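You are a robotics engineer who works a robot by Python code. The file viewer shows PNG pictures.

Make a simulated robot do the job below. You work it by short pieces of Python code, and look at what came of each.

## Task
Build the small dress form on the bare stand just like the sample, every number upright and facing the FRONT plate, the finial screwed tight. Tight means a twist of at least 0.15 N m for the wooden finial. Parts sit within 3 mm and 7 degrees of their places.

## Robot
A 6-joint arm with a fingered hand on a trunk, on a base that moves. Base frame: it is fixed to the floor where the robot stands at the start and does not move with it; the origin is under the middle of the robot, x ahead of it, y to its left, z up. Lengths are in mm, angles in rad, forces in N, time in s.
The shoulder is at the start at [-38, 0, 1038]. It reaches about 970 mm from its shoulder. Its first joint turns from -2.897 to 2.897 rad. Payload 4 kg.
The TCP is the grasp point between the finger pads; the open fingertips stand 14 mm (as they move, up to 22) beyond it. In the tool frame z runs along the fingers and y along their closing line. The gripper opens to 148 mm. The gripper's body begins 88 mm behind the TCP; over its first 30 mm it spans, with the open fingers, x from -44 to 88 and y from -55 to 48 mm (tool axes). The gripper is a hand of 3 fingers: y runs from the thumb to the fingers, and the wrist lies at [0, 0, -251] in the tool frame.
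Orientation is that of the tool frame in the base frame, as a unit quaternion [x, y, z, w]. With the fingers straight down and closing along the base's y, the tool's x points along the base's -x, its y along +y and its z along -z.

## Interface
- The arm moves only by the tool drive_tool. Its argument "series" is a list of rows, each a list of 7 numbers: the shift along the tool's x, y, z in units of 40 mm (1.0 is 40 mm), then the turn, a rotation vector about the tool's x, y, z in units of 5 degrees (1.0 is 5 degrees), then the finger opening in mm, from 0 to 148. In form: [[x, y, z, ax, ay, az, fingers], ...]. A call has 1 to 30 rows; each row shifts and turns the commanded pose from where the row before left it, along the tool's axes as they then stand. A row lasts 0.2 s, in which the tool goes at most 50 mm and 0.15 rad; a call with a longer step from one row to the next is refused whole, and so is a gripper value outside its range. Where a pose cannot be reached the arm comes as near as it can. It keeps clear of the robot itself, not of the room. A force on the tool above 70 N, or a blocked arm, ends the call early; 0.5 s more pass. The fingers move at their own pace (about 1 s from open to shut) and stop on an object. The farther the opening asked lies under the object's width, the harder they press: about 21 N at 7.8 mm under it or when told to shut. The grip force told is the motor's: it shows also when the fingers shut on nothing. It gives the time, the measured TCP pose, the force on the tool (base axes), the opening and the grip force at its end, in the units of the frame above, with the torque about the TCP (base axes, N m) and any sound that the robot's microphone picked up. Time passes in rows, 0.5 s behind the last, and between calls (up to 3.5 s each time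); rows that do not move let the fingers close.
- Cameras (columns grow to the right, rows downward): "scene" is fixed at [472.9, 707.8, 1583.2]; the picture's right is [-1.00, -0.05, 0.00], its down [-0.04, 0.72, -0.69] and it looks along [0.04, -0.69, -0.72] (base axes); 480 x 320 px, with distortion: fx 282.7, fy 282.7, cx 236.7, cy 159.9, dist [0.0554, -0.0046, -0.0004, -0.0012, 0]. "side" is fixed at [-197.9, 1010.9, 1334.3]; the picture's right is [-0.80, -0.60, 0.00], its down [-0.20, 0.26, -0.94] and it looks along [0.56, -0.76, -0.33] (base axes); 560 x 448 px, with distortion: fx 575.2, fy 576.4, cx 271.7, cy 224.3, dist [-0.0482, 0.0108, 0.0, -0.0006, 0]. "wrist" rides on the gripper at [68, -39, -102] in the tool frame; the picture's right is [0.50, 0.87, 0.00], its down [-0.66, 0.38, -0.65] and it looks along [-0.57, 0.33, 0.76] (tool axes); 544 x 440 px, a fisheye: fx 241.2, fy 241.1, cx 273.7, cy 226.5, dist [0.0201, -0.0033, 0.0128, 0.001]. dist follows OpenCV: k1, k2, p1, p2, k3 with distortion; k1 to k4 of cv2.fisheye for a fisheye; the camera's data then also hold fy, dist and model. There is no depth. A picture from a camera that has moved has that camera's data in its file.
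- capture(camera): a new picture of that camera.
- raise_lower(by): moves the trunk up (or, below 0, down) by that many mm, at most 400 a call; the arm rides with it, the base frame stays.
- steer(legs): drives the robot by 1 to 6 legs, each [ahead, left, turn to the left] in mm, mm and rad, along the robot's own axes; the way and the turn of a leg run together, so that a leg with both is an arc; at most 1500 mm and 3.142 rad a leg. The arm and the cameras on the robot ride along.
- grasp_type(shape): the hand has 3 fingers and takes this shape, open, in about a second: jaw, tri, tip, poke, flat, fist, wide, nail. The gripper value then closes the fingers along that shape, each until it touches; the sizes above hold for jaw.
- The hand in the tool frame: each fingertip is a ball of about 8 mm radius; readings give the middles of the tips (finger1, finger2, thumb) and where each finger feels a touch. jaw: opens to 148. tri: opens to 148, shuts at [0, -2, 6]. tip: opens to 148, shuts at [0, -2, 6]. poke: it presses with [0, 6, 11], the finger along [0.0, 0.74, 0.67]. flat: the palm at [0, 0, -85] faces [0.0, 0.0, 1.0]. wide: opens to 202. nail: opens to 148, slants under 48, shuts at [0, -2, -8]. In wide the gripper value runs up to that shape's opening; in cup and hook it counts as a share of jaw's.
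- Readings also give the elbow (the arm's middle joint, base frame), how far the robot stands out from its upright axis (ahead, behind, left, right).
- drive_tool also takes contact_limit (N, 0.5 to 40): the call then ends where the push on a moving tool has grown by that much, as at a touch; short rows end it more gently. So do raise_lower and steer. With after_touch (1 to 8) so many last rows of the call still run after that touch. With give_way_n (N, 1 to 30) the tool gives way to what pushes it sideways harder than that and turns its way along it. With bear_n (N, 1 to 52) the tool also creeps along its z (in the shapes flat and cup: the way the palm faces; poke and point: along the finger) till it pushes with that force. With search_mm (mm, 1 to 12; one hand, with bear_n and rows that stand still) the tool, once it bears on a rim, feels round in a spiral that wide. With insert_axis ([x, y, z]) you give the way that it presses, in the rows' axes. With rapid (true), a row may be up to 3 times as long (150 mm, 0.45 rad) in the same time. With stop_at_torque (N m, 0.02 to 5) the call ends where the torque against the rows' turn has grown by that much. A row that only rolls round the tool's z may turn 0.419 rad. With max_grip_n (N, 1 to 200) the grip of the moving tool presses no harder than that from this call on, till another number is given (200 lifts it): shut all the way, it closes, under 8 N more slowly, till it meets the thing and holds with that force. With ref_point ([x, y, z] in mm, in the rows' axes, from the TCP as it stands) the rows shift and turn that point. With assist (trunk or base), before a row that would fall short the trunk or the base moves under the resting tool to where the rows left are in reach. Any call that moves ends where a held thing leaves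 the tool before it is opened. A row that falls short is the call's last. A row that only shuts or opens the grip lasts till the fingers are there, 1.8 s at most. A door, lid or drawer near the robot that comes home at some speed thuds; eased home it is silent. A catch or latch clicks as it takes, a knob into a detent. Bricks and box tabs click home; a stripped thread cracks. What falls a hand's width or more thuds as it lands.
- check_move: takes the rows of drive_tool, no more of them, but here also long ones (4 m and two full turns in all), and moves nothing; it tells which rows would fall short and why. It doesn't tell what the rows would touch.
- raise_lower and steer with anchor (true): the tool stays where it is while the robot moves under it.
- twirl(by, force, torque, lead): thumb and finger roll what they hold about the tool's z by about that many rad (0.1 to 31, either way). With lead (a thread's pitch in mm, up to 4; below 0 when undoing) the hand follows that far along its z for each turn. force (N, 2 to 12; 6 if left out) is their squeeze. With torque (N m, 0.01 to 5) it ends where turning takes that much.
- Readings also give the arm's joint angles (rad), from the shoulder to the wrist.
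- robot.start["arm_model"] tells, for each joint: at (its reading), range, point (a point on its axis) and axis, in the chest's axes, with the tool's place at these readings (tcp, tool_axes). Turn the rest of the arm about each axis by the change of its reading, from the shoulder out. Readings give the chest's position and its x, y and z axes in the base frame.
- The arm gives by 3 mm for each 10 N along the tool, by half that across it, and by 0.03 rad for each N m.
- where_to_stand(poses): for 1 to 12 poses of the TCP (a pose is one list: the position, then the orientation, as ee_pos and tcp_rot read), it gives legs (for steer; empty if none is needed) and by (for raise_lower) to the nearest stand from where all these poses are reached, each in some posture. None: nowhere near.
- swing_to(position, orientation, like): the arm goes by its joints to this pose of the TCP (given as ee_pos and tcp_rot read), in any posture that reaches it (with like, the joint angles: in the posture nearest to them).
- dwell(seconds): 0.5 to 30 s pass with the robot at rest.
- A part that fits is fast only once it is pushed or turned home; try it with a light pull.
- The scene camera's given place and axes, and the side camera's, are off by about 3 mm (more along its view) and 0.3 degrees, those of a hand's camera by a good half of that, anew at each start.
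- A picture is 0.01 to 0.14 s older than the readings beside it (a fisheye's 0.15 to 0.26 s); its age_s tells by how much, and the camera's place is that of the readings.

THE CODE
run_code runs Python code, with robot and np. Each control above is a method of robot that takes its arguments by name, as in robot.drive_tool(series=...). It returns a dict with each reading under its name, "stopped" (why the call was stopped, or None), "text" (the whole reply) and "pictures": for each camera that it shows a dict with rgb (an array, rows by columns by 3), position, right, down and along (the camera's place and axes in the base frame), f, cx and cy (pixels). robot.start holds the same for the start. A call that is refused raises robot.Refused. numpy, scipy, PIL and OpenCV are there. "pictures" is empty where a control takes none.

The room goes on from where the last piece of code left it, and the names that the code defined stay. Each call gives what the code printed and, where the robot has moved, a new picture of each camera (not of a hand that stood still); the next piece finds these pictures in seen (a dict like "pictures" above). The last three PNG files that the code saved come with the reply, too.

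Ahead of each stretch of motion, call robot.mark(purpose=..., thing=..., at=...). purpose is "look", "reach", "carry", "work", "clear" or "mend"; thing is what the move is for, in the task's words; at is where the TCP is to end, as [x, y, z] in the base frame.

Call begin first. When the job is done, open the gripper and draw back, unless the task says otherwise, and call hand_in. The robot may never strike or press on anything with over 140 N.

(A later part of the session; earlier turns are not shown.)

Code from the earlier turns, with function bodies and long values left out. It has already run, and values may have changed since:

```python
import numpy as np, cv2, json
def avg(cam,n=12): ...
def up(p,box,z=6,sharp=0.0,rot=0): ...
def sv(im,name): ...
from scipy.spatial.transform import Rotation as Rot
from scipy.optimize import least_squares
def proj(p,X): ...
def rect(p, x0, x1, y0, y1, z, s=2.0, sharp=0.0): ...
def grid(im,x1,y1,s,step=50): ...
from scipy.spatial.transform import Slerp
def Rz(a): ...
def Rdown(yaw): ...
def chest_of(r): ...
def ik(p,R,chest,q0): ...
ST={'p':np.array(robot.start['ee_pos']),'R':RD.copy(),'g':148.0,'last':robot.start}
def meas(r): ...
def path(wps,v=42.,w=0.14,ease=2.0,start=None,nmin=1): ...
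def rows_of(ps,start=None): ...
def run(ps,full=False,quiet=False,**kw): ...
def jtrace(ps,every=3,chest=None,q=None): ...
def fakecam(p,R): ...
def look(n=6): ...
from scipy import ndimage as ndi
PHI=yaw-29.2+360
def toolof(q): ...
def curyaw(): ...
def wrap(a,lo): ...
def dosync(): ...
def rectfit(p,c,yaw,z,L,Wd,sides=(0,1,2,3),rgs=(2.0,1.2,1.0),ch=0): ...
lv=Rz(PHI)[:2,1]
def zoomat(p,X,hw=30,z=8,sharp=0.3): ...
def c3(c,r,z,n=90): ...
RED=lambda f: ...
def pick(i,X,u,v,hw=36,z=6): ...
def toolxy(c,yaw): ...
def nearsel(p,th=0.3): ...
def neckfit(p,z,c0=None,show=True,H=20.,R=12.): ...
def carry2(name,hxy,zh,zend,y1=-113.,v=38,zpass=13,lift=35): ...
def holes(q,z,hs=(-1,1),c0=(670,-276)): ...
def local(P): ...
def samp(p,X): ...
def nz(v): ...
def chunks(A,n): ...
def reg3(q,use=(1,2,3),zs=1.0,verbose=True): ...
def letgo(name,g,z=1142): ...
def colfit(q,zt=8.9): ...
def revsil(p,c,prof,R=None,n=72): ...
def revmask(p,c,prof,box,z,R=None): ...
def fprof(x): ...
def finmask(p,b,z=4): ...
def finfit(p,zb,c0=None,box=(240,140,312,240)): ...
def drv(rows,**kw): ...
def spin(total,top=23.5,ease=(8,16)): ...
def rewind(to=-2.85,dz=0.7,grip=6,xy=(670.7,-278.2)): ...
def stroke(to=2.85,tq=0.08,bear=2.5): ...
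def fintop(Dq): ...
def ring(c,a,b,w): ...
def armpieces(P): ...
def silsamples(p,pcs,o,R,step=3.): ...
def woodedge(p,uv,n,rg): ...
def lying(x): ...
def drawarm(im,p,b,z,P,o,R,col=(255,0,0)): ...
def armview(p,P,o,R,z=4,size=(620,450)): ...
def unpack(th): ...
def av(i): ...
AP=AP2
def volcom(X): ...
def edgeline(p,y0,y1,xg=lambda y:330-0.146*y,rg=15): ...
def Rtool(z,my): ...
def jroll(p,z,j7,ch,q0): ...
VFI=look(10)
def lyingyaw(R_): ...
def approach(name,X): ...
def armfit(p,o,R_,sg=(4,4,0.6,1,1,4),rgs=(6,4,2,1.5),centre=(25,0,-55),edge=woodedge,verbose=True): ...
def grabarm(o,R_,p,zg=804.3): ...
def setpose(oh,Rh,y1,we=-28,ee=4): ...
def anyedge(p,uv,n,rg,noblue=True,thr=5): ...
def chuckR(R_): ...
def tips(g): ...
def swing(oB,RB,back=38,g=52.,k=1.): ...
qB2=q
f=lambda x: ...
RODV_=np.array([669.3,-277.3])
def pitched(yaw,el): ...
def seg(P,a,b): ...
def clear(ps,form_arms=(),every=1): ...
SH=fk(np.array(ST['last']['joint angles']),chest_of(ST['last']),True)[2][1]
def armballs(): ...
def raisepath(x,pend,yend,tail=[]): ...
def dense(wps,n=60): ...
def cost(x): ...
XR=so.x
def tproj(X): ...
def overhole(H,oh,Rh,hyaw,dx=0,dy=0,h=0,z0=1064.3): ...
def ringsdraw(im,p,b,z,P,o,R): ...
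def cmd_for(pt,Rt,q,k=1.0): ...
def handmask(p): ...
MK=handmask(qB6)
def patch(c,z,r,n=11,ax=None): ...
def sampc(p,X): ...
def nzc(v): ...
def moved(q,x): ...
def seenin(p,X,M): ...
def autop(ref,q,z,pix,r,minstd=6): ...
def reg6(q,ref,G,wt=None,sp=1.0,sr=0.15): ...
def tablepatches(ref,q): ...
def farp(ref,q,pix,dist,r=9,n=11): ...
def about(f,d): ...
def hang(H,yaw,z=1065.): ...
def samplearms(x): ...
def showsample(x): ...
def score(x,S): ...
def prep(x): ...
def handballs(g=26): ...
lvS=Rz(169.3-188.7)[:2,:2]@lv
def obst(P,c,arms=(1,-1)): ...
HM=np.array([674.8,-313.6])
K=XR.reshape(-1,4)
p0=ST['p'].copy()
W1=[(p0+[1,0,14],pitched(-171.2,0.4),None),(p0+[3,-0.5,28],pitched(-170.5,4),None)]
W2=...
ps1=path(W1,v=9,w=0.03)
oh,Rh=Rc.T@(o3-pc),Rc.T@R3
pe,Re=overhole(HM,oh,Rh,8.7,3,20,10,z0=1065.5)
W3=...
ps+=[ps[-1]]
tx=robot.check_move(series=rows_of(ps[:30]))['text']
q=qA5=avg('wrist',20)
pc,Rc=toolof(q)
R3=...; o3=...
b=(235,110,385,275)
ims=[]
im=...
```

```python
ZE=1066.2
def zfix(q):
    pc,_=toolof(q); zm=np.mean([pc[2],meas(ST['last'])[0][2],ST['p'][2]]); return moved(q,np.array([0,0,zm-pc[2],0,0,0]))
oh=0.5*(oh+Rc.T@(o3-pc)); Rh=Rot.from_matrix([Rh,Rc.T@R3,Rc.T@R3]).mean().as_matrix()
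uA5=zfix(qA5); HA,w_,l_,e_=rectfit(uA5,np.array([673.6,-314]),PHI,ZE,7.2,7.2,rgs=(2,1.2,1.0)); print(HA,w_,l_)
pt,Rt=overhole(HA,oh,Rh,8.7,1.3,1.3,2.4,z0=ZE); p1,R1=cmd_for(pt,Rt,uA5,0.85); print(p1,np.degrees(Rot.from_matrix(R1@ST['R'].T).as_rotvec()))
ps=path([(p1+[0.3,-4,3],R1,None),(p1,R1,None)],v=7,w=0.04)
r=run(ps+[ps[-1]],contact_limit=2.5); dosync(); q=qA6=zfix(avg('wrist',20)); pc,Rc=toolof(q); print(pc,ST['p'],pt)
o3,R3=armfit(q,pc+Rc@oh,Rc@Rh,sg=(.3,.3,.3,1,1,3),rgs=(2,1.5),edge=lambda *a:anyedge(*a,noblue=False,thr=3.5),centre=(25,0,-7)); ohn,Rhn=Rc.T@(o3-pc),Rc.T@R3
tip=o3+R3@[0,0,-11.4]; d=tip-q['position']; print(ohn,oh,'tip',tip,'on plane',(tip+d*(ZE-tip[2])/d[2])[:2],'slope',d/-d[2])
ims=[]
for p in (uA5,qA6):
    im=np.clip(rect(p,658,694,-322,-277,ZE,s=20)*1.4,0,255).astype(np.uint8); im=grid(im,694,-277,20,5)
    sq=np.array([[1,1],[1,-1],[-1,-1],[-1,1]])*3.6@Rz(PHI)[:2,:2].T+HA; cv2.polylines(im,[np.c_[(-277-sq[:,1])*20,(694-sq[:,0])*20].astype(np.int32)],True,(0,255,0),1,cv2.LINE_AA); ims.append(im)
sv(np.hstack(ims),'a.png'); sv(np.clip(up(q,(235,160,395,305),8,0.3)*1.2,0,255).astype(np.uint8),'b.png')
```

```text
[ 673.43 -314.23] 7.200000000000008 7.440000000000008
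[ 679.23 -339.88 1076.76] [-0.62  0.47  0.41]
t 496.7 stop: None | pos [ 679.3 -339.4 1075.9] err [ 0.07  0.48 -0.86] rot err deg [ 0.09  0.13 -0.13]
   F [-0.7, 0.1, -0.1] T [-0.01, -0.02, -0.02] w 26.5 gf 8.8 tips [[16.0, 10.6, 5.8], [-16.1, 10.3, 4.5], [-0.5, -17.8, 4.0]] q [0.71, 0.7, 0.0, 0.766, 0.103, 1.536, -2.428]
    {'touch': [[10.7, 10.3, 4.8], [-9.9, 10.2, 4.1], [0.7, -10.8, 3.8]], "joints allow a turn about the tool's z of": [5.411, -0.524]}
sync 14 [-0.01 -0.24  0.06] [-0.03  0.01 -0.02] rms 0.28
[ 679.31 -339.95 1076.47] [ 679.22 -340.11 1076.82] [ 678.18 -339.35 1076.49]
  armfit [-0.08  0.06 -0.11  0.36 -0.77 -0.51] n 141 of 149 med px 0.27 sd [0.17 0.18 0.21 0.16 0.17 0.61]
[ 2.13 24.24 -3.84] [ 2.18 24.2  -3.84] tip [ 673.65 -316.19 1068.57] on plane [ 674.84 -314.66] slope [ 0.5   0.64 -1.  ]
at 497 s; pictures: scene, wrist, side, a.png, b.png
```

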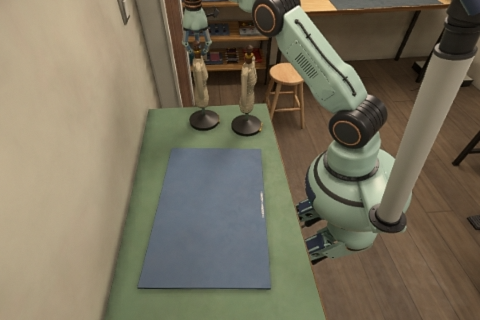

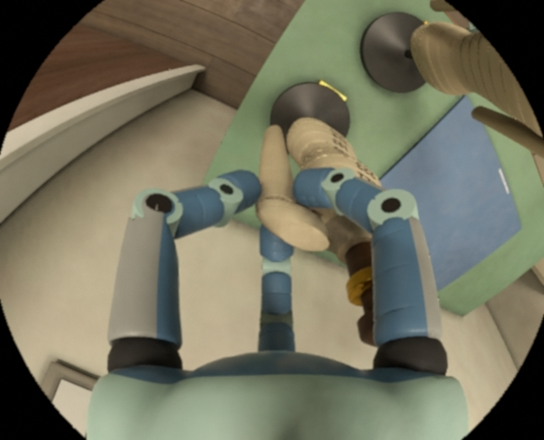

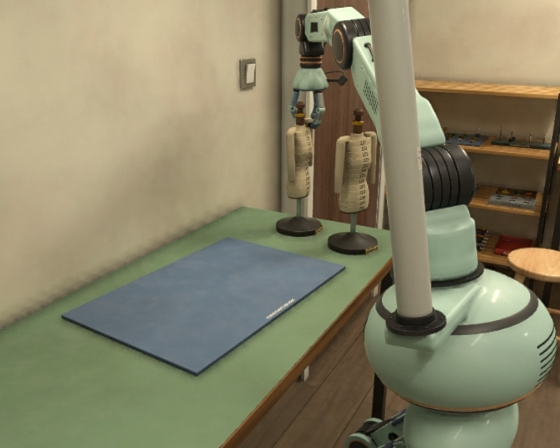

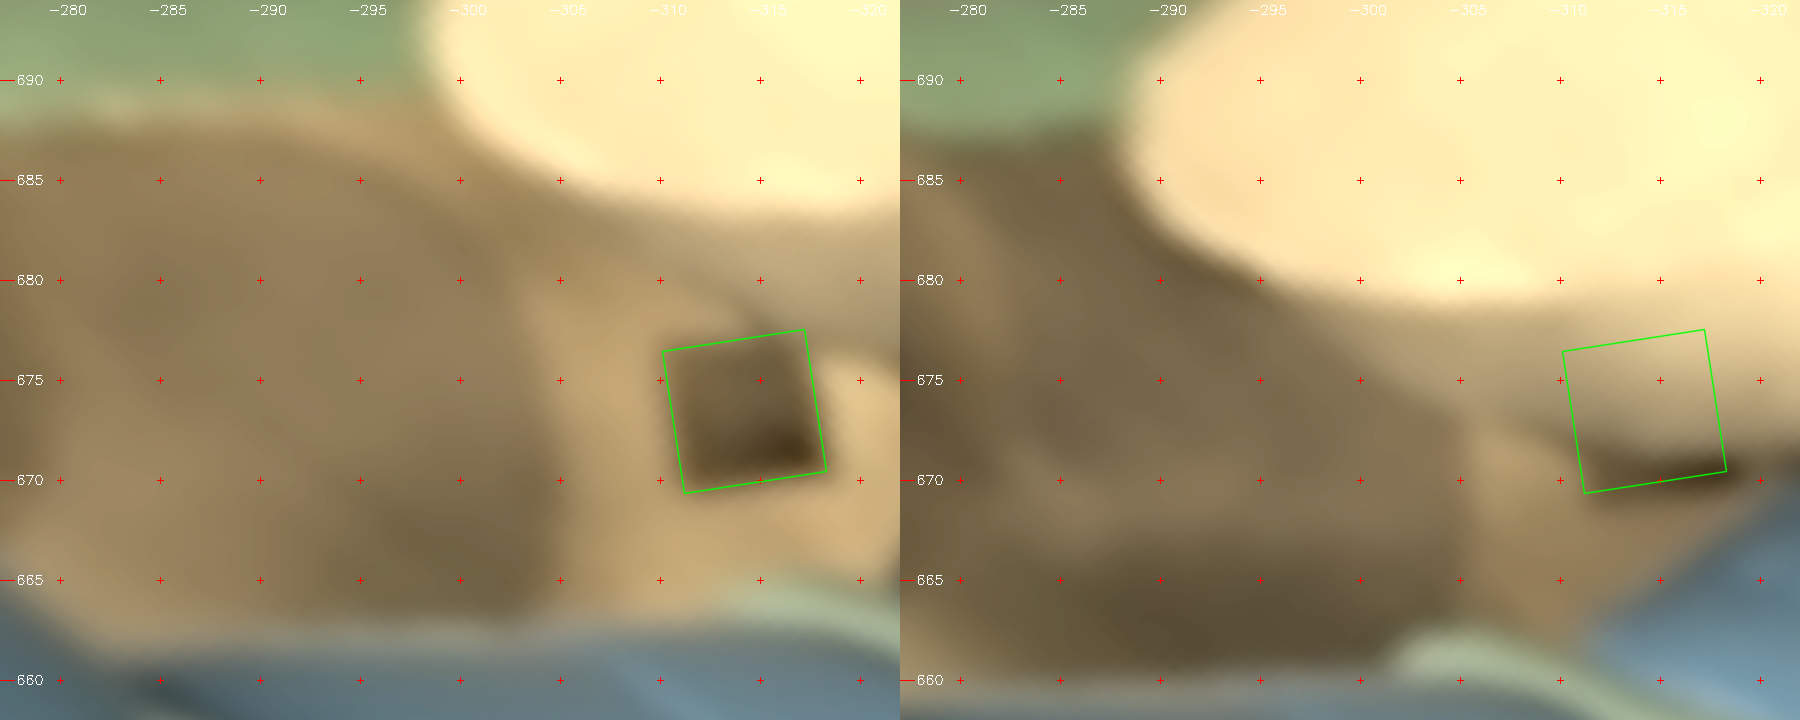

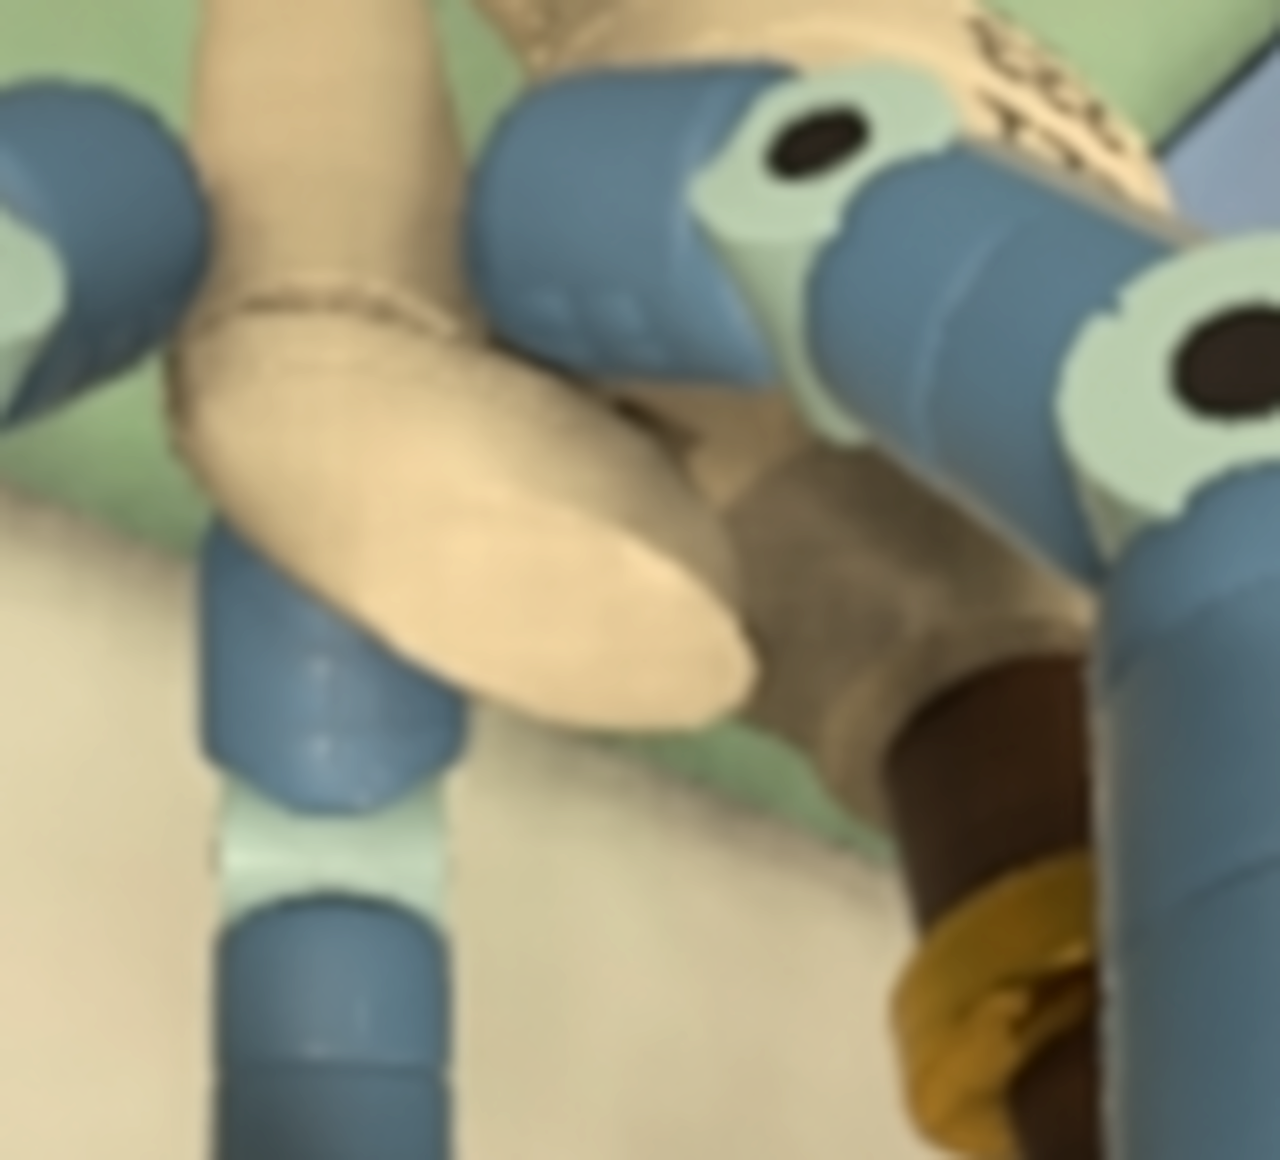

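```python
p0=ST['p'].copy(); R0=ST['R']
D=[(-0.8,0.7,-0.3),(-1.1,1.2,-1.0),(-1.0,1.4,-2.0)]+[(-1.0,1.4,-z) for z in np.arange(3.1,17,1.2)]
r=run([(p0+d,R0,ST['g']) for d in D],contact_limit=3.2); dosync(); print(ST['p']-p0); q=qA7=avg('wrist',12); pc,Rc=toolof(q); print(pc,ST['p'])
o3,R3=armfit(q,pc+Rc@ohn,Rc@Rhn,sg=(.5,.5,.8,2,2,3),rgs=(3,2,1.5),edge=lambda *a:anyedge(*a,noblue=False,thr=3.5),centre=(25,0,-7)); ohm,Rhm=Rc.T@(o3-pc),Rc.T@R3
print(ohm,ohn,'root',o3,np.degrees(Rot.from_matrix(R3@hang(HM,8.7)[1].T).as_rotvec()))
sv(np.clip(up(q,(220,110,400,290),8,0.3)*1.2,0,255).astype(np.uint8),'a.png')
```

```text
t 500.5 stop: stopped in row 15: the force on the tool changed by as much as was asked; the commanded pose now lies on the row's line, as far along as the tool got | pos [ 677.1 -339.  1060.6] err [-1.12 -0.29  0.08] rot err deg [ 0.23  0.12 -0.11]
   F [0.9, 0.5, 1.9] T [0.01, -0.01, -0.05] w 26.8 gf 9.4 tips [[15.5, 9.9, 4.0], [-16.1, 10.3, 4.5], [-0.5, -17.8, 4.0]] q [0.709, 0.688, 0.0, 0.831, 0.105, 1.484, -2.429]
    {'touch': [[9.9, 10.5, 4.3], [-10.8, 10.2, 4.3], [-0.6, -11.3, 4.3]], "joints allow a turn about the tool's z of": [5.411, -0.524], 'stopped in row 15': "the force on the tool changed by as much as was asked; the commanded pose now lies on the row's line, as far along as the tool got"}
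sync 14 [1.14 0.19 0.45] [-0.23 -0.13  0.09] rms 0.3
[ -0.98   1.31 -15.77]
[ 677.03 -338.87 1062.04] [ 678.24 -338.81 1061.05]
  armfit [ 0.22  0.07  0.15  1.04  0.72 -0.1 ] n 136 of 151 med px 0.28 sd [0.27 0.25 0.33 0.17 0.19 0.66]
[ 1.79 24.13 -4.48] [ 2.13 24.24 -3.84] root [ 671.61 -315.24 1066.24] [ 1.52 -0.05 -0.67]
at 501 s; pictures: scene, wrist, side, a.png
```

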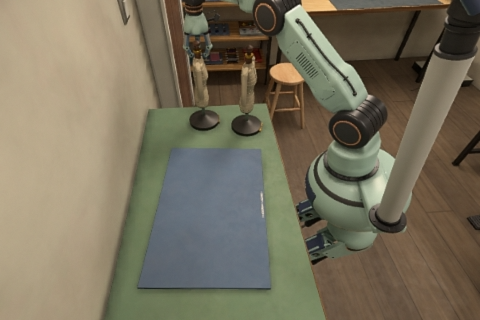

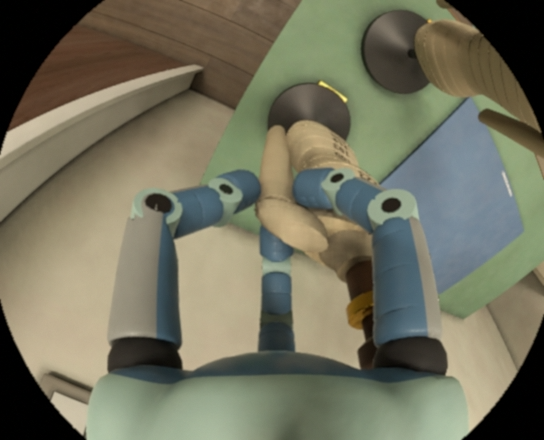

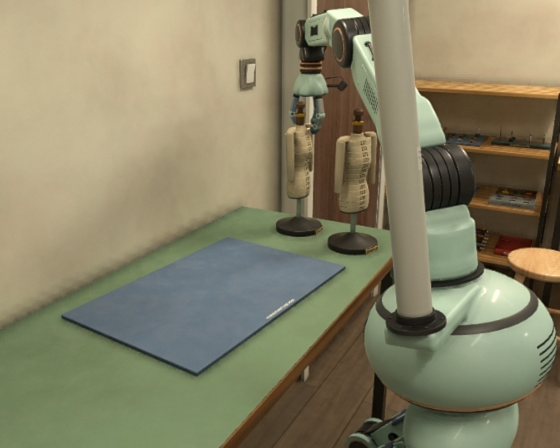

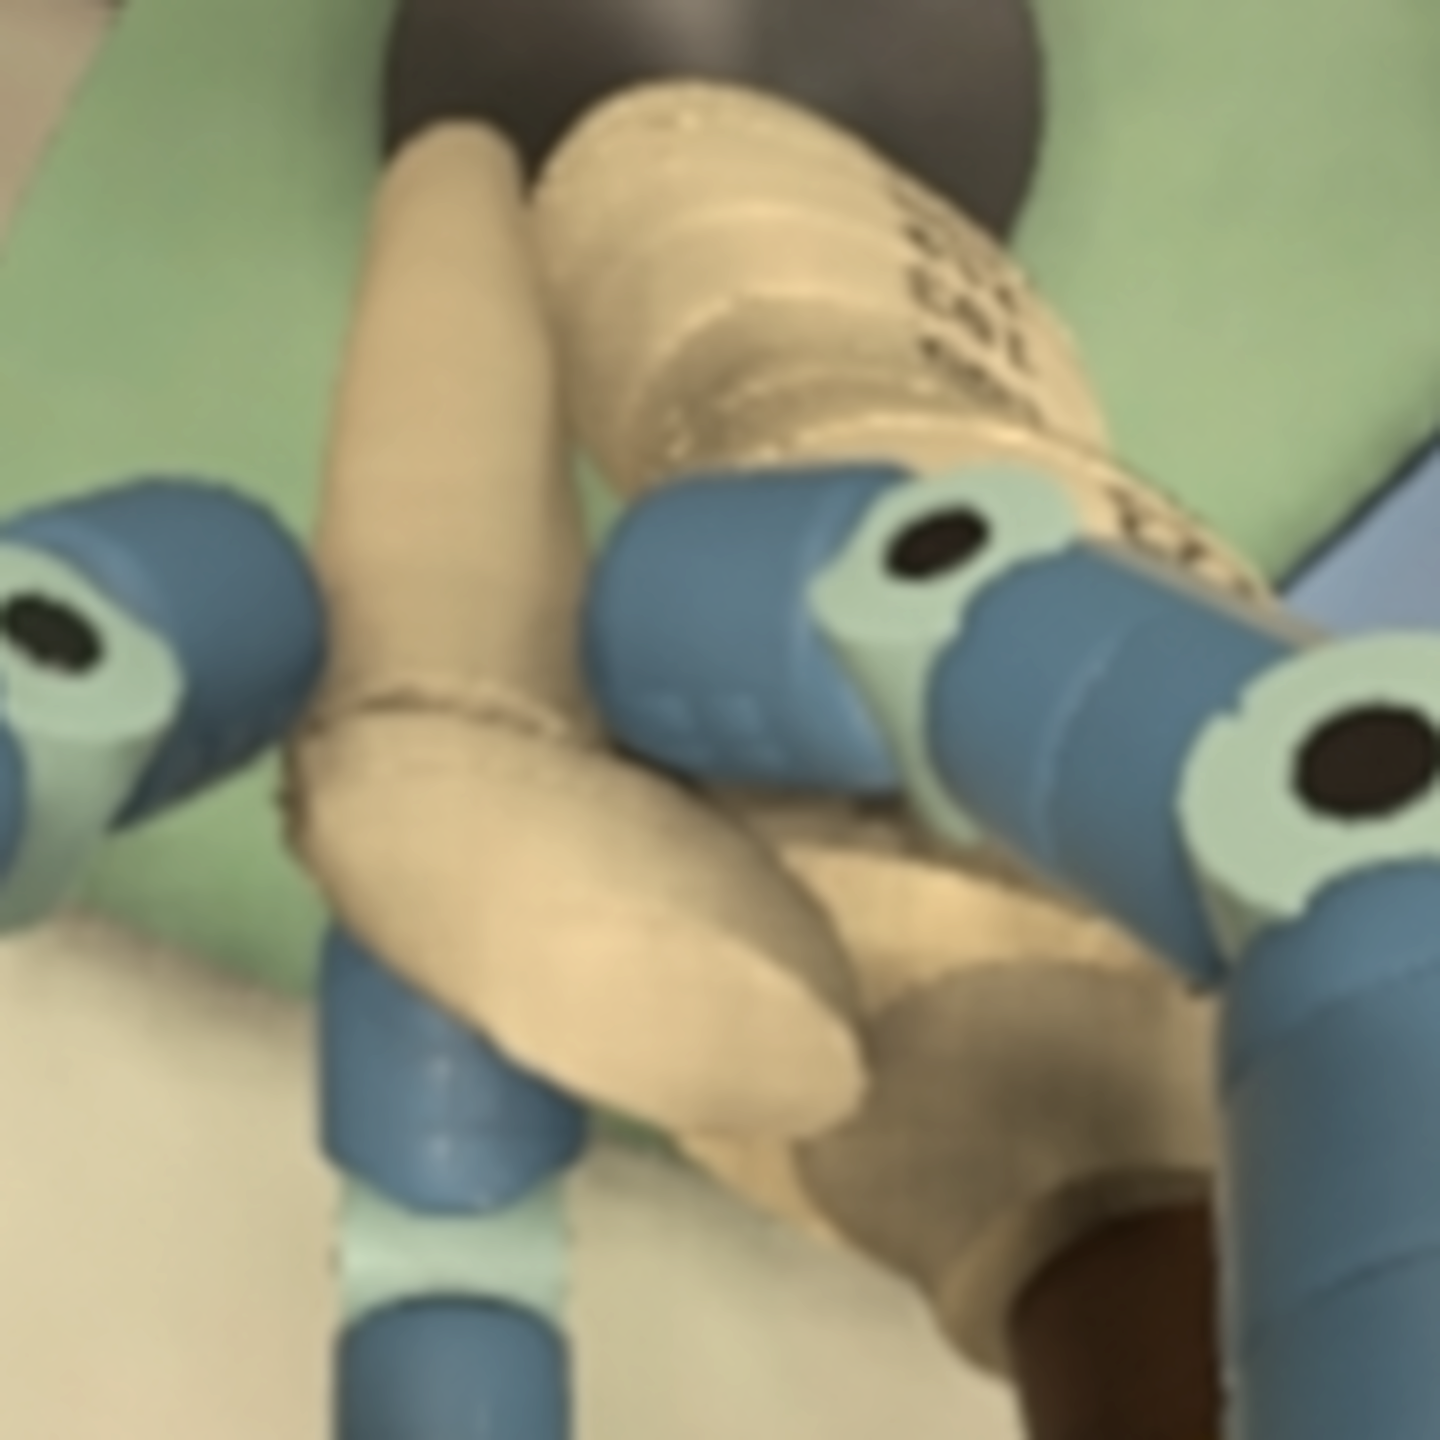

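```python
p0=ST['p'].copy(); R0=ST['R']; Ru=Rdown(wrap(curyaw(),-180))
robot.mark(purpose='clear',thing='arm',at=[float(p0[0]-2),float(p0[1]-6),1106.])
ps=[(p0+[0,0,0.4],R0,30.),(p0+[0,0,0.7],R0,36.),(p0+[0,0,0.7],R0,43.),(p0+[0,0,0.7],R0,43.)]
ps+=path([(p0+[0,0,22],R0,43.),(p0+[-2,-3,47],Ru,43.)],v=15,start=ps[-1])
r=run(ps+[ps[-1]]); dosync(); ST['yaw']=wrap(curyaw(),-180); q=qA9=avg('wrist',16)
Rl=hang(HM,8.7)[1]@Rot.from_euler('y',4.5,degrees=True).as_matrix()
oA4,RA4=armfit(q,o3+[0,0,0.8],Rl,sg=(1.5,1.5,1.5,3,3,3),rgs=(4,2,1.5),edge=lambda *a:anyedge(*a,noblue=True,thr=5),centre=(0,0,0)); print(oA4,np.degrees(Rot.from_matrix(RA4@hang(HM,8.7)[1].T).as_rotvec()))
b=(220,90,420,290); im=np.clip(up(q,b,7,0.3)*1.1,0,255).astype(np.uint8); drawarm(im,q,b,7,AP,oA4,RA4); sv(im,'a.png')
```

```text
t 503.3 stop: None | pos [ 676.4 -341.9 1107.8] err [ 0.16 -0.09 -0.25] rot err deg [-0.2  -0.36 -0.1 ]
   F [0.0, -0.2, 0.2] T [-0.03, 0.02, -0.02] w 42.9 gf 0.0 tips [[25.1, 14.5, 6.6], [-25.0, 14.3, 6.1], [-0.4, -29.7, 5.4]] q [0.724, 0.73, 0.0, 0.62, 0.112, 1.658, -2.428]
    {"joints allow a turn about the tool's z of": [5.411, -0.524]}
sync 14 [-0.02 -0.13 -0.14] [-0.05 -0.01  0.02] rms 0.25
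  armfit [ 0.99  0.82 -0.49  0.28  0.22 -0.65] n 94 of 104 med px 0.2 sd [0.4  0.4  0.79 0.22 0.29 1.28]
[ 672.6  -314.42 1066.56] [ 4.73  0.88 -0.66]
at 503 s; pictures: scene, wrist, side, a.png
```

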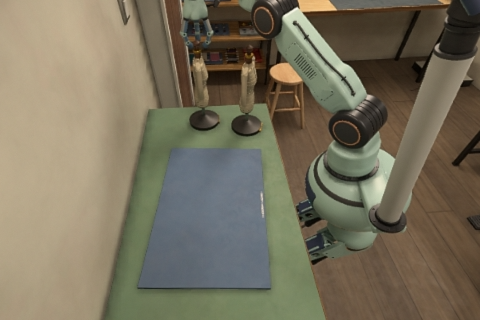

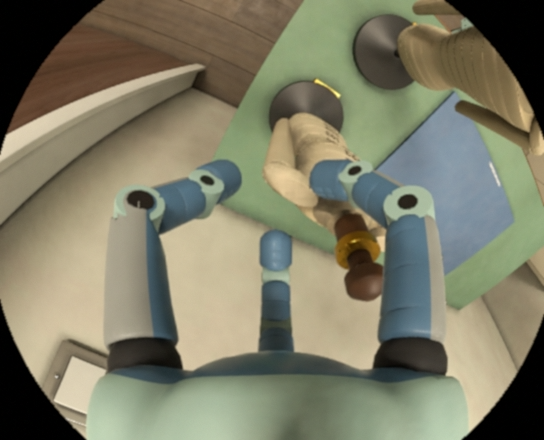

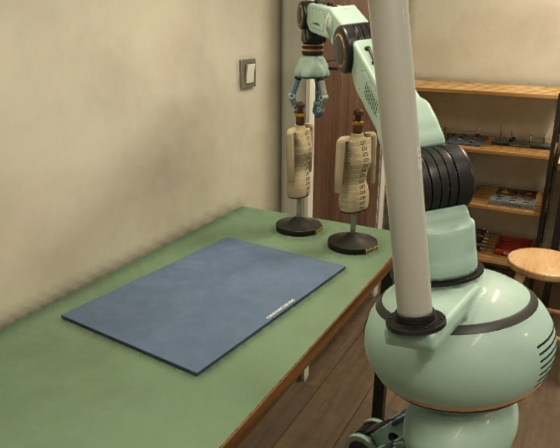

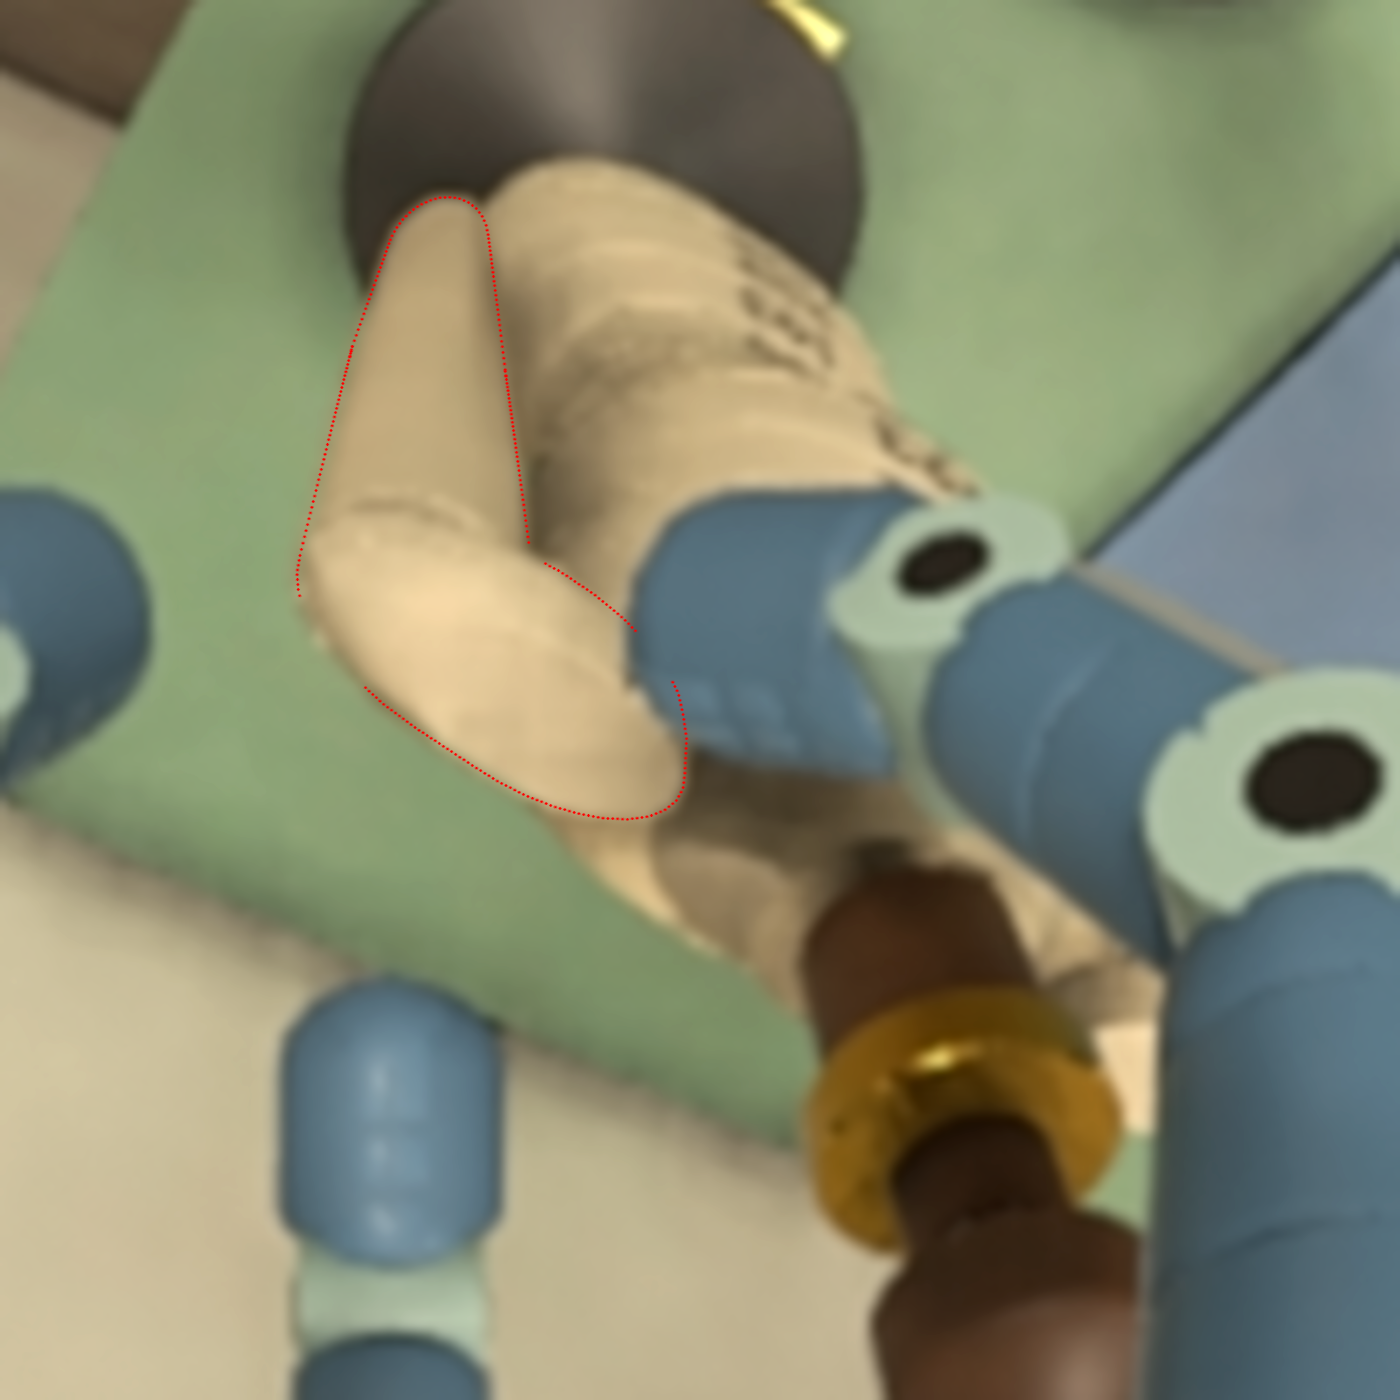

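```python
fv_=np.array([np.cos(np.radians(PHI)),np.sin(np.radians(PHI))])
NUMZ=np.linspace(905,1058,13); NUM=np.array([np.r_[RODV_+rr*fv_,z] for z,rr in zip(NUMZ,[31,32,32,29,26,23,24,28,34,35,31,25,20])])
MK2=MK.copy(); MK2[125:165,245:300]=1; cv2.rectangle(MK2,(95,150),(450,440),0,-1)
def viewq(p,R):
    cam=fakecam(p,R); uv=proj(cam,NUM); v=cam['position']-NUM; dist=np.linalg.norm(v,axis=1)
    vis=np.array([0<=u<544 and 8<=w<440 and MK2[int(w),int(u)]>0 for u,w in uv])
    hpx=np.linalg.norm(proj(cam,NUM+[0,0,7])-uv,axis=1); wpx=np.linalg.norm(proj(cam,NUM+np.r_[18*lv,0])-uv,axis=1)
    return vis,hpx,wpx,cam['position'],uv
BH=handballs(43); out=[]
for x in (560,585,610):
  for y in (-400,-375):
    for z in (1060,1090,1120):
      for yw in (20,45,70):
        for tl in (20,35,50):
            p=np.array([x,y,z],float); az=np.arctan2(-280-y,640-x); R=Rot.from_rotvec(np.radians(tl)*np.array([np.sin(az),-np.cos(az),0])).as_matrix()@Rdown(yw)
            vis,h,w,cp,uv=viewq(p,R); H=p+BH[:,:3]@R.T; cl=min((obst(H,(480,-253))-BH[:,3]).min(),(obst(H,RODV_)-BH[:,3]).min())
            out.append((vis.sum(),round(h.min(),1),round(w.min(),1),round(cl),x,y,z,yw,tl,cp.round().tolist()))
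out=[o for o in out if o[3]>35]; out.sort(key=lambda o:(-o[0],-o[1])); print(*out[:14],sep='\n')
```

```text
(np.int64(13), np.float64(3.9), np.float64(8.7), 54, 610, -375, 1120, 70, 50, [608.0, -504.0, 1133.0])
(np.int64(13), np.float64(3.8), np.float64(10.4), 74, 585, -375, 1120, 70, 50, [570.0, -502.0, 1140.0])
(np.int64(13), np.float64(3.7), np.float64(11.1), 81, 560, -375, 1120, 70, 50, [535.0, -499.0, 1148.0])
(np.int64(12), np.float64(4.1), np.float64(10.2), 56, 610, -375, 1120, 45, 50, [575.0, -499.0, 1126.0])
(np.int64(12), np.float64(4.0), np.float64(9.8), 89, 585, -400, 1120, 45, 50, [544.0, -522.0, 1127.0])
(np.int64(12), np.float64(4.0), np.float64(12.8), 74, 585, -375, 1120, 20, 50, [509.0, -480.0, 1127.0])
(np.int64(12), np.float64(4.0), np.float64(11.6), 75, 585, -375, 1120, 45, 50, [539.0, -496.0, 1128.0])
(np.int64(12), np.float64(4.0), np.float64(8.5), 73, 610, -400, 1120, 45, 50, [578.0, -525.0, 1126.0])
(np.int64(12), np.float64(4.0), np.float64(12.3), 61, 610, -375, 1120, 20, 50, [544.0, -486.0, 1131.0])
(np.int64(12), np.float64(3.9), np.float64(11.8), 67, 560, -375, 1120, 45, 50, [506.0, -492.0, 1132.0])
(np.int64(12), np.float64(3.9), np.float64(7.2), 69, 610, -400, 1120, 70, 50, [611.0, -529.0, 1131.0])
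(np.int64(12), np.float64(3.8), np.float64(8.6), 86, 585, -400, 1120, 70, 50, [576.0, -528.0, 1137.0])
(np.int64(11), np.float64(4.0), np.float64(12.7), 56, 560, -375, 1120, 20, 50, [477.0, -474.0, 1126.0])
(np.int64(11), np.float64(3.9), np.float64(11.5), 79, 560, -400, 1120, 20, 50, [482.0, -503.0, 1126.0])
at 503 s; pictures: none, as the robot has not moved
```

```python
DT=ndi.distance_transform_edt(MK2>0)-ndi.distance_transform_edt(MK2==0)
pS,RS=ST['p'].copy(),ST['R'].copy(); q0=np.array(ST['last']['joint angles']); chs=chest_of(ST['last'])
def evalpose(x):
    p=x[:3]; R=Rot.from_rotvec(np.radians(x[3:])).as_matrix()@RS
    vis,h,w,cp,uv=viewq(p,R); m=ndi.map_coordinates(DT,[np.clip(uv[:,1],0,439),np.clip(uv[:,0],0,543)],order=1)-np.maximum(0,8-uv[:,1])
    H=p+BH[:,:3]@R.T; cl=min((obst(H,(480,-253))-BH[:,3]).min(),(obst(H,RODV_)-BH[:,3]).min())
    return p,R,h,w,m,cl,cp
def costv(x):
    p,R,h,w,m,cl,cp=evalpose(x); return np.r_[2*np.maximum(0,6.0-h),0.7*np.maximum(0,13-w),0.3*np.maximum(0,6-m),0.6*max(0,50-cl),np.linalg.norm(p-pS)/120,np.linalg.norm(x[3:])/25]
rng=np.random.default_rng(0); res=[]
for i in range(24):
    x0=np.r_[rng.uniform([540,-420,1020],[620,-360,1130]),rng.uniform([10,-60,-30],[60,-10,70])]
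    so=least_squares(costv,x0,x_scale=[10,10,10,3,3,3],max_nfev=40); p,R,h,w,m,cl,cp=evalpose(so.x); qq,e=ik(p,R,chs,q0)
    res.append((round(so.cost,1),so.x.round().tolist(),round(h.min(),1),round(w.min(),1),round(m.min()),round(cl),cp.round().tolist(),(p-251*R[:,2]).round().tolist(),round(e,1)))
res.sort(key=lambda o:o[0]); print(*res[:8],sep='\n')
```

```text
(np.float64(1.4), [679.0, -429.0, 1012.0, 9.0, -27.0, -16.0], np.float64(5.9), np.float64(12.9), 6, 50, [568.0, -466.0, 1066.0], [561.0, -449.0, 1232.0], np.float64(0.0))
(np.float64(3.3), [665.0, -429.0, 1059.0, 43.0, -28.0, -29.0], np.float64(5.7), np.float64(12.9), 6, 50, [546.0, -477.0, 1074.0], [519.0, -557.0, 1219.0], np.float64(2.3))
(np.float64(3.3), [660.0, -426.0, 1062.0, 45.0, -29.0, -27.0], np.float64(5.7), np.float64(12.9), 6, 50, [542.0, -478.0, 1071.0], [513.0, -561.0, 1214.0], np.float64(1.9))
(np.float64(3.4), [654.0, -421.0, 1065.0, 48.0, -30.0, -24.0], np.float64(5.7), np.float64(12.9), 6, 50, [538.0, -478.0, 1068.0], [507.0, -567.0, 1207.0], np.float64(2.7))
(np.float64(3.5), [648.0, -414.0, 1068.0, 50.0, -30.0, -20.0], np.float64(5.7), np.float64(12.9), 6, 50, [535.0, -478.0, 1066.0], [505.0, -572.0, 1201.0], np.float64(4.7))
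(np.float64(3.7), [635.0, -411.0, 1073.0, 53.0, -32.0, -17.0], np.float64(5.7), np.float64(12.9), 5, 55, [527.0, -480.0, 1062.0], [492.0, -578.0, 1193.0], np.float64(2.4))
(np.float64(3.7), [636.0, -426.0, 1067.0, 48.0, -34.0, -25.0], np.float64(5.7), np.float64(13.3), 6, 64, [518.0, -479.0, 1064.0], [476.0, -566.0, 1200.0], np.float64(0.0))
(np.float64(3.8), [641.0, -431.0, 985.0, 41.0, -2.0, -45.0], np.float64(5.9), np.float64(13.2), 6, 62, [537.0, -476.0, 1048.0], [571.0, -578.0, 1177.0], np.float64(31.8))
at 503 s; pictures: none, as the robot has not moved
```

```python
RS=Rdown(-60); pS=np.array([575,-170,1110.])
def evalpose(x):
    p=x[:3]; R=Rot.from_rotvec(np.radians(x[3:])).as_matrix()@RS
    vis,h,w,cp,uv=viewq(p,R); m=ndi.map_coordinates(DT,[np.clip(uv[:,1],0,439),np.clip(uv[:,0],0,543)],order=1)-np.maximum(0,8-uv[:,1])
    H=p+BH[:,:3]@R.T; cl=min((obst(H,(480,-253))-BH[:,3]).min(),(obst(H,RODV_)-BH[:,3]).min())
    return p,R,h,w,m,cl,cp
def costv(x):
    p,R,h,w,m,cl,cp=evalpose(x); return np.r_[2*np.maximum(0,6.0-h),0.7*np.maximum(0,13-w),0.3*np.maximum(0,6-m),0.6*max(0,50-cl),np.linalg.norm(p-pS)/120,np.linalg.norm(x[3:])/30,0.1*max(0,310-np.linalg.norm(p-251*R[:,2]-SH))]
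res=[]
for i in range(30):
    x0=np.r_[rng.uniform([560,-150,990],[650,-90,1080]),rng.uniform([-40,-45,-50],[10,10,60])]
    so=least_squares(costv,x0,x_scale=[10,10,10,3,3,3],max_nfev=40); p,R,h,w,m,cl,cp=evalpose(so.x); qq,e=ik(p,R,chs,np.array([.5,.2,0,1.6,.1,1.2,-1]))
    res.append((round(so.cost,1),so.x.round().tolist(),round(h.min(),1),round(w.min(),1),round(m.min()),round(cl),cp.round().tolist(),(p-251*R[:,2]).round().tolist(),round(e,1)))
res.sort(key=lambda o:o[0]); print(*res[:10],sep='\n')
```

```text
(np.float64(2.6), [785.0, -189.0, 987.0, -19.0, -6.0, -24.0], np.float64(5.9), np.float64(13.0), 6, 50, [736.0, -95.0, 1061.0], [777.0, -106.0, 1223.0], np.float64(0.0))
(np.float64(2.7), [771.0, -184.0, 967.0, -26.0, 16.0, -10.0], np.float64(5.9), np.float64(12.9), 6, 50, [741.0, -92.0, 1054.0], [847.0, -81.0, 1183.0], np.float64(0.0))
(np.float64(2.9), [763.0, -186.0, 961.0, -30.0, 26.0, -0.0], np.float64(5.9), np.float64(12.9), 6, 50, [741.0, -94.0, 1049.0], [869.0, -63.0, 1153.0], np.float64(0.0))
(np.float64(3.2), [574.0, -77.0, 1055.0, 1.0, -38.0, 44.0], np.float64(5.5), np.float64(12.5), 5, 50, [456.0, -117.0, 1091.0], [437.0, -138.0, 1256.0], np.float64(0.0))
(np.float64(3.6), [574.0, -81.0, 1055.0, -17.0, -37.0, 53.0], np.float64(5.5), np.float64(12.5), 6, 50, [455.0, -118.0, 1089.0], [416.0, -91.0, 1249.0], np.float64(0.0))
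(np.float64(3.7), [774.0, -209.0, 944.0, -20.0, 38.0, -19.0], np.float64(5.8), np.float64(14.5), 6, 50, [797.0, -126.0, 1040.0], [936.0, -158.0, 1129.0], np.float64(66.0))
(np.float64(3.8), [574.0, -75.0, 1043.0, 11.0, -33.0, 38.0], np.float64(5.4), np.float64(12.4), 5, 49, [461.0, -115.0, 1090.0], [463.0, -161.0, 1252.0], np.float64(0.0))
(np.float64(4.0), [647.0, -105.0, 1059.0, -5.0, -32.0, 34.0], np.float64(5.3), np.float64(11.7), 6, 50, [527.0, -120.0, 1106.0], [518.0, -126.0, 1273.0], np.float64(0.0))
(np.float64(4.1), [646.0, -110.0, 1032.0, 5.0, -21.0, 29.0], np.float64(5.1), np.float64(11.9), 5, 49, [539.0, -125.0, 1102.0], [566.0, -153.0, 1265.0], np.float64(0.0))
(np.float64(4.2), [640.0, -100.0, 1042.0, 9.0, -26.0, 27.0], np.float64(5.1), np.float64(11.9), 5, 50, [529.0, -120.0, 1105.0], [545.0, -164.0, 1266.0], np.float64(0.0))
at 503 s; pictures: none, as the robot has not moved
```

```python
xv=np.array([574,-75,1055,1,-38,44.]); pF,RF=evalpose(xv)[:2]; Rm=Slerp([0,1],Rot.from_matrix([Rdown(0),RF]))
W4=[(np.array([640,-356,1132.]),Rdown(6),None),(np.array([585,-320,1150.]),Rdown(3),None),(np.array([576,-235,1156.]),Rm(0.04).as_matrix(),None),(np.array([576,-135,1130.]),Rm(0.4).as_matrix(),None),(pF,RF,None)]
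ps=path(W4,v=32,w=0.12); ps+=[ps[-1]]; print(len(ps)); BH=handballs(43)
cl=[(round((obst(p+BH[:,:3]@R.T,(480,-253))-BH[:,3]).min()),round((obst(p+BH[:,:3]@R.T,RODV_)-BH[:,3]).min())) for p,R,g in ps]; print(cl)
tx=robot.check_move(series=rows_of(ps[:30]))['text']; print(tx); assert 'every row is in reach' in tx and np.min(cl)>=12 and np.min(cl[3:])>=28
robot.mark(purpose='clear',thing='dress form',at=[float(x) for x in pF])
r=run(ps); dosync(); q=qF=avg('wrist',30)
def front(p,c,hd,rr,s=6):
    f_=np.array([np.cos(np.radians(hd)),np.sin(np.radians(hd))]); l_=np.array([-f_[1],f_[0]]); zz=np.arange(1150,885,-1/s); ll=np.arange(-75,75,1/s)
    Z,L=np.meshgrid(zz,ll,indexing='ij'); D=np.interp(Z,NUMZ,rr); X=np.stack([c[0]+D*f_[0]+L*l_[0],c[1]+D*f_[1]+L*l_[1],Z],-1); uv=proj(p,X).astype(np.float32)
    im=cv2.remap(p['f32'],uv[...,0],uv[...,1],cv2.INTER_LANCZOS4); im=im+0.8*(im-cv2.GaussianBlur(im,(0,0),s*1.3)); return np.clip(im,0,255).astype(np.uint8)
RRF=[31,32,32,29,26,23,24,28,34,35,31,25,20]
sv(np.hstack([front(qF,RODV_,PHI,RRF),front(qB2,(480,-253),169.3,RRF)]),'a.png'); sv(up(qF,(0,0,544,440),3,0.3),'b.png')
```

```text
16
[(128, 23), (115, 27), (91, 24), (65, 27), (46, 32), (40, 41), (47, 58), (64, 75), (72, 84), (70, 90), (67, 93), (67, 96), (60, 100), (52, 108), (51, 111), (51, 111)]
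every row is in reach
fingertips at the last pose, as now bent (base frame): [[559.0, -52.0, 1044.0], [600.0, -68.0, 1068.0], [574.0, -100.0, 1040.0]]
Traceback (most recent call last):
  File "code208", line 5, in <module>
    tx=robot.check_move(series=rows_of(ps[:30]))['text']; print(tx); assert 'every row is in reach' in tx and np.min(cl)>=12 and np.min(cl[3:])>=28
                                                                            ^^^^^^^^^^^^^^^^^^^^^^^^^^^^^^^^^^^^^^^^^^^^^^^^^^^^^^^^^^^^^^^^^^^^^^^
AssertionError
at 503 s; pictures: scene, wrist, side
```

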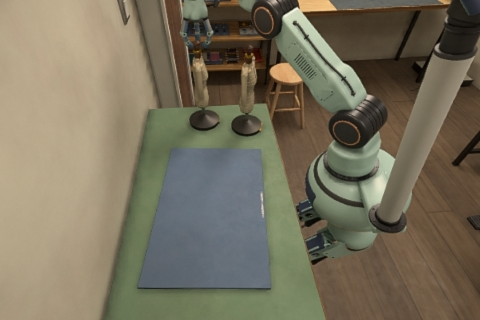

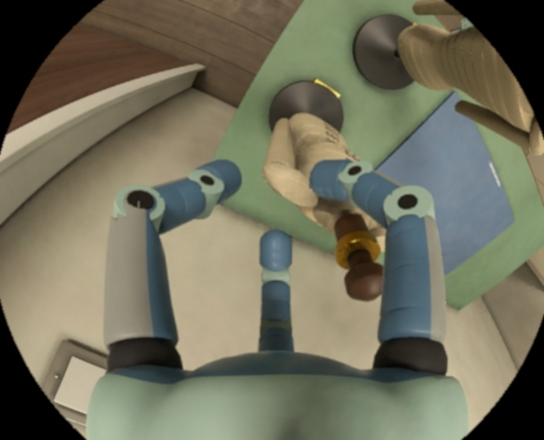

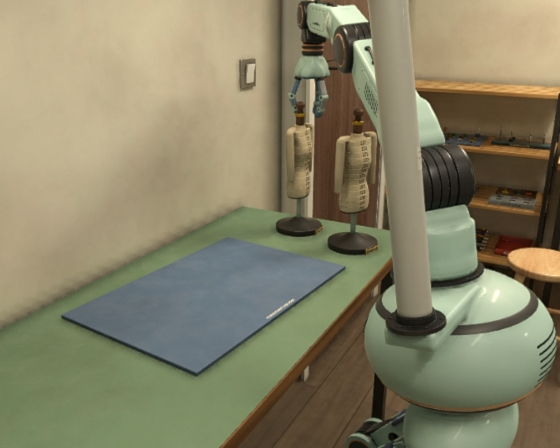

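```python
W4[0]=(np.array([640,-362,1136.]),Rdown(6),None); W4[1]=(np.array([584,-324,1154.]),Rdown(3),None)
ps=path(W4,v=30,w=0.12); ps+=[ps[-1]]
cl=[(round((obst(p+BH[:,:3]@R.T,(480,-253))-BH[:,3]).min()),round((obst(p+BH[:,:3]@R.T,RODV_)-BH[:,3]).min())) for p,R,g in ps]; print(cl)
tx=robot.check_move(series=rows_of(ps[:30]))['text']; assert 'every row is in reach' in tx and np.min(cl)>=20 and np.min(cl[3:])>=28,tx
robot.mark(purpose='clear',thing='dress form',at=[float(x) for x in pF])
r=run(ps); dosync(); q=qF=avg('wrist',30)
def front(p,c,hd,rr,s=5):
    f_=np.array([np.cos(np.radians(hd)),np.sin(np.radians(hd))]); l_=np.array([-f_[1],f_[0]]); zz=np.arange(1150,885,-1/s); ll=np.arange(-75,75,1/s)
    Z,L=np.meshgrid(zz,ll,indexing='ij'); D=np.interp(Z,NUMZ,rr); X=np.stack([c[0]+D*f_[0]+L*l_[0],c[1]+D*f_[1]+L*l_[1],Z],-1); uv=proj(p,X).astype(np.float32)
    im=cv2.remap(p['f32'],uv[...,0],uv[...,1],cv2.INTER_LANCZOS4); im=im+0.8*(im-cv2.GaussianBlur(im,(0,0),s*1.3)); return np.clip(im,0,255).astype(np.uint8)
RRF=[31,32,32,29,26,23,24,28,34,35,31,25,20]
sv(np.hstack([front(qF,RODV_,PHI,RRF),front(qB2,(480,-253),169.3,RRF)]),'a.png'); sv(up(qF,(0,0,544,440),3,0.3),'b.png')
```

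```text
[(130, 23), (122, 33), (104, 32), (80, 31), (57, 34), (43, 36), (41, 46), (50, 63), (68, 76), (71, 85), (70, 90), (67, 93), (67, 96), (59, 100), (52, 108), (51, 111), (51, 111)]
t 507.0 stop: None | pos [ 573.   -76.1 1054.6] err [-1.  -1.1 -0.4] rot err deg [ 0.3  -0.02 -0.22]
   F [-0.5, -0.3, 0.6] T [-0.01, -0.01, -0.05] w 43.0 gf 0.0 tips [[25.1, 14.5, 6.6], [-25.0, 14.3, 6.1], [-0.4, -29.7, 5.4]] q [0.702, -0.112, 0.0, 2.25, 1.012, 0.834, -2.693]
    {"joints allow a turn about the tool's z of": [5.585, -0.349]}
sync 14 [0.22 0.01 0.39] [ 0.02 -0.01 -0.04] rms 0.27
at 507 s; pictures: scene, wrist, side, a.png, b.png
```

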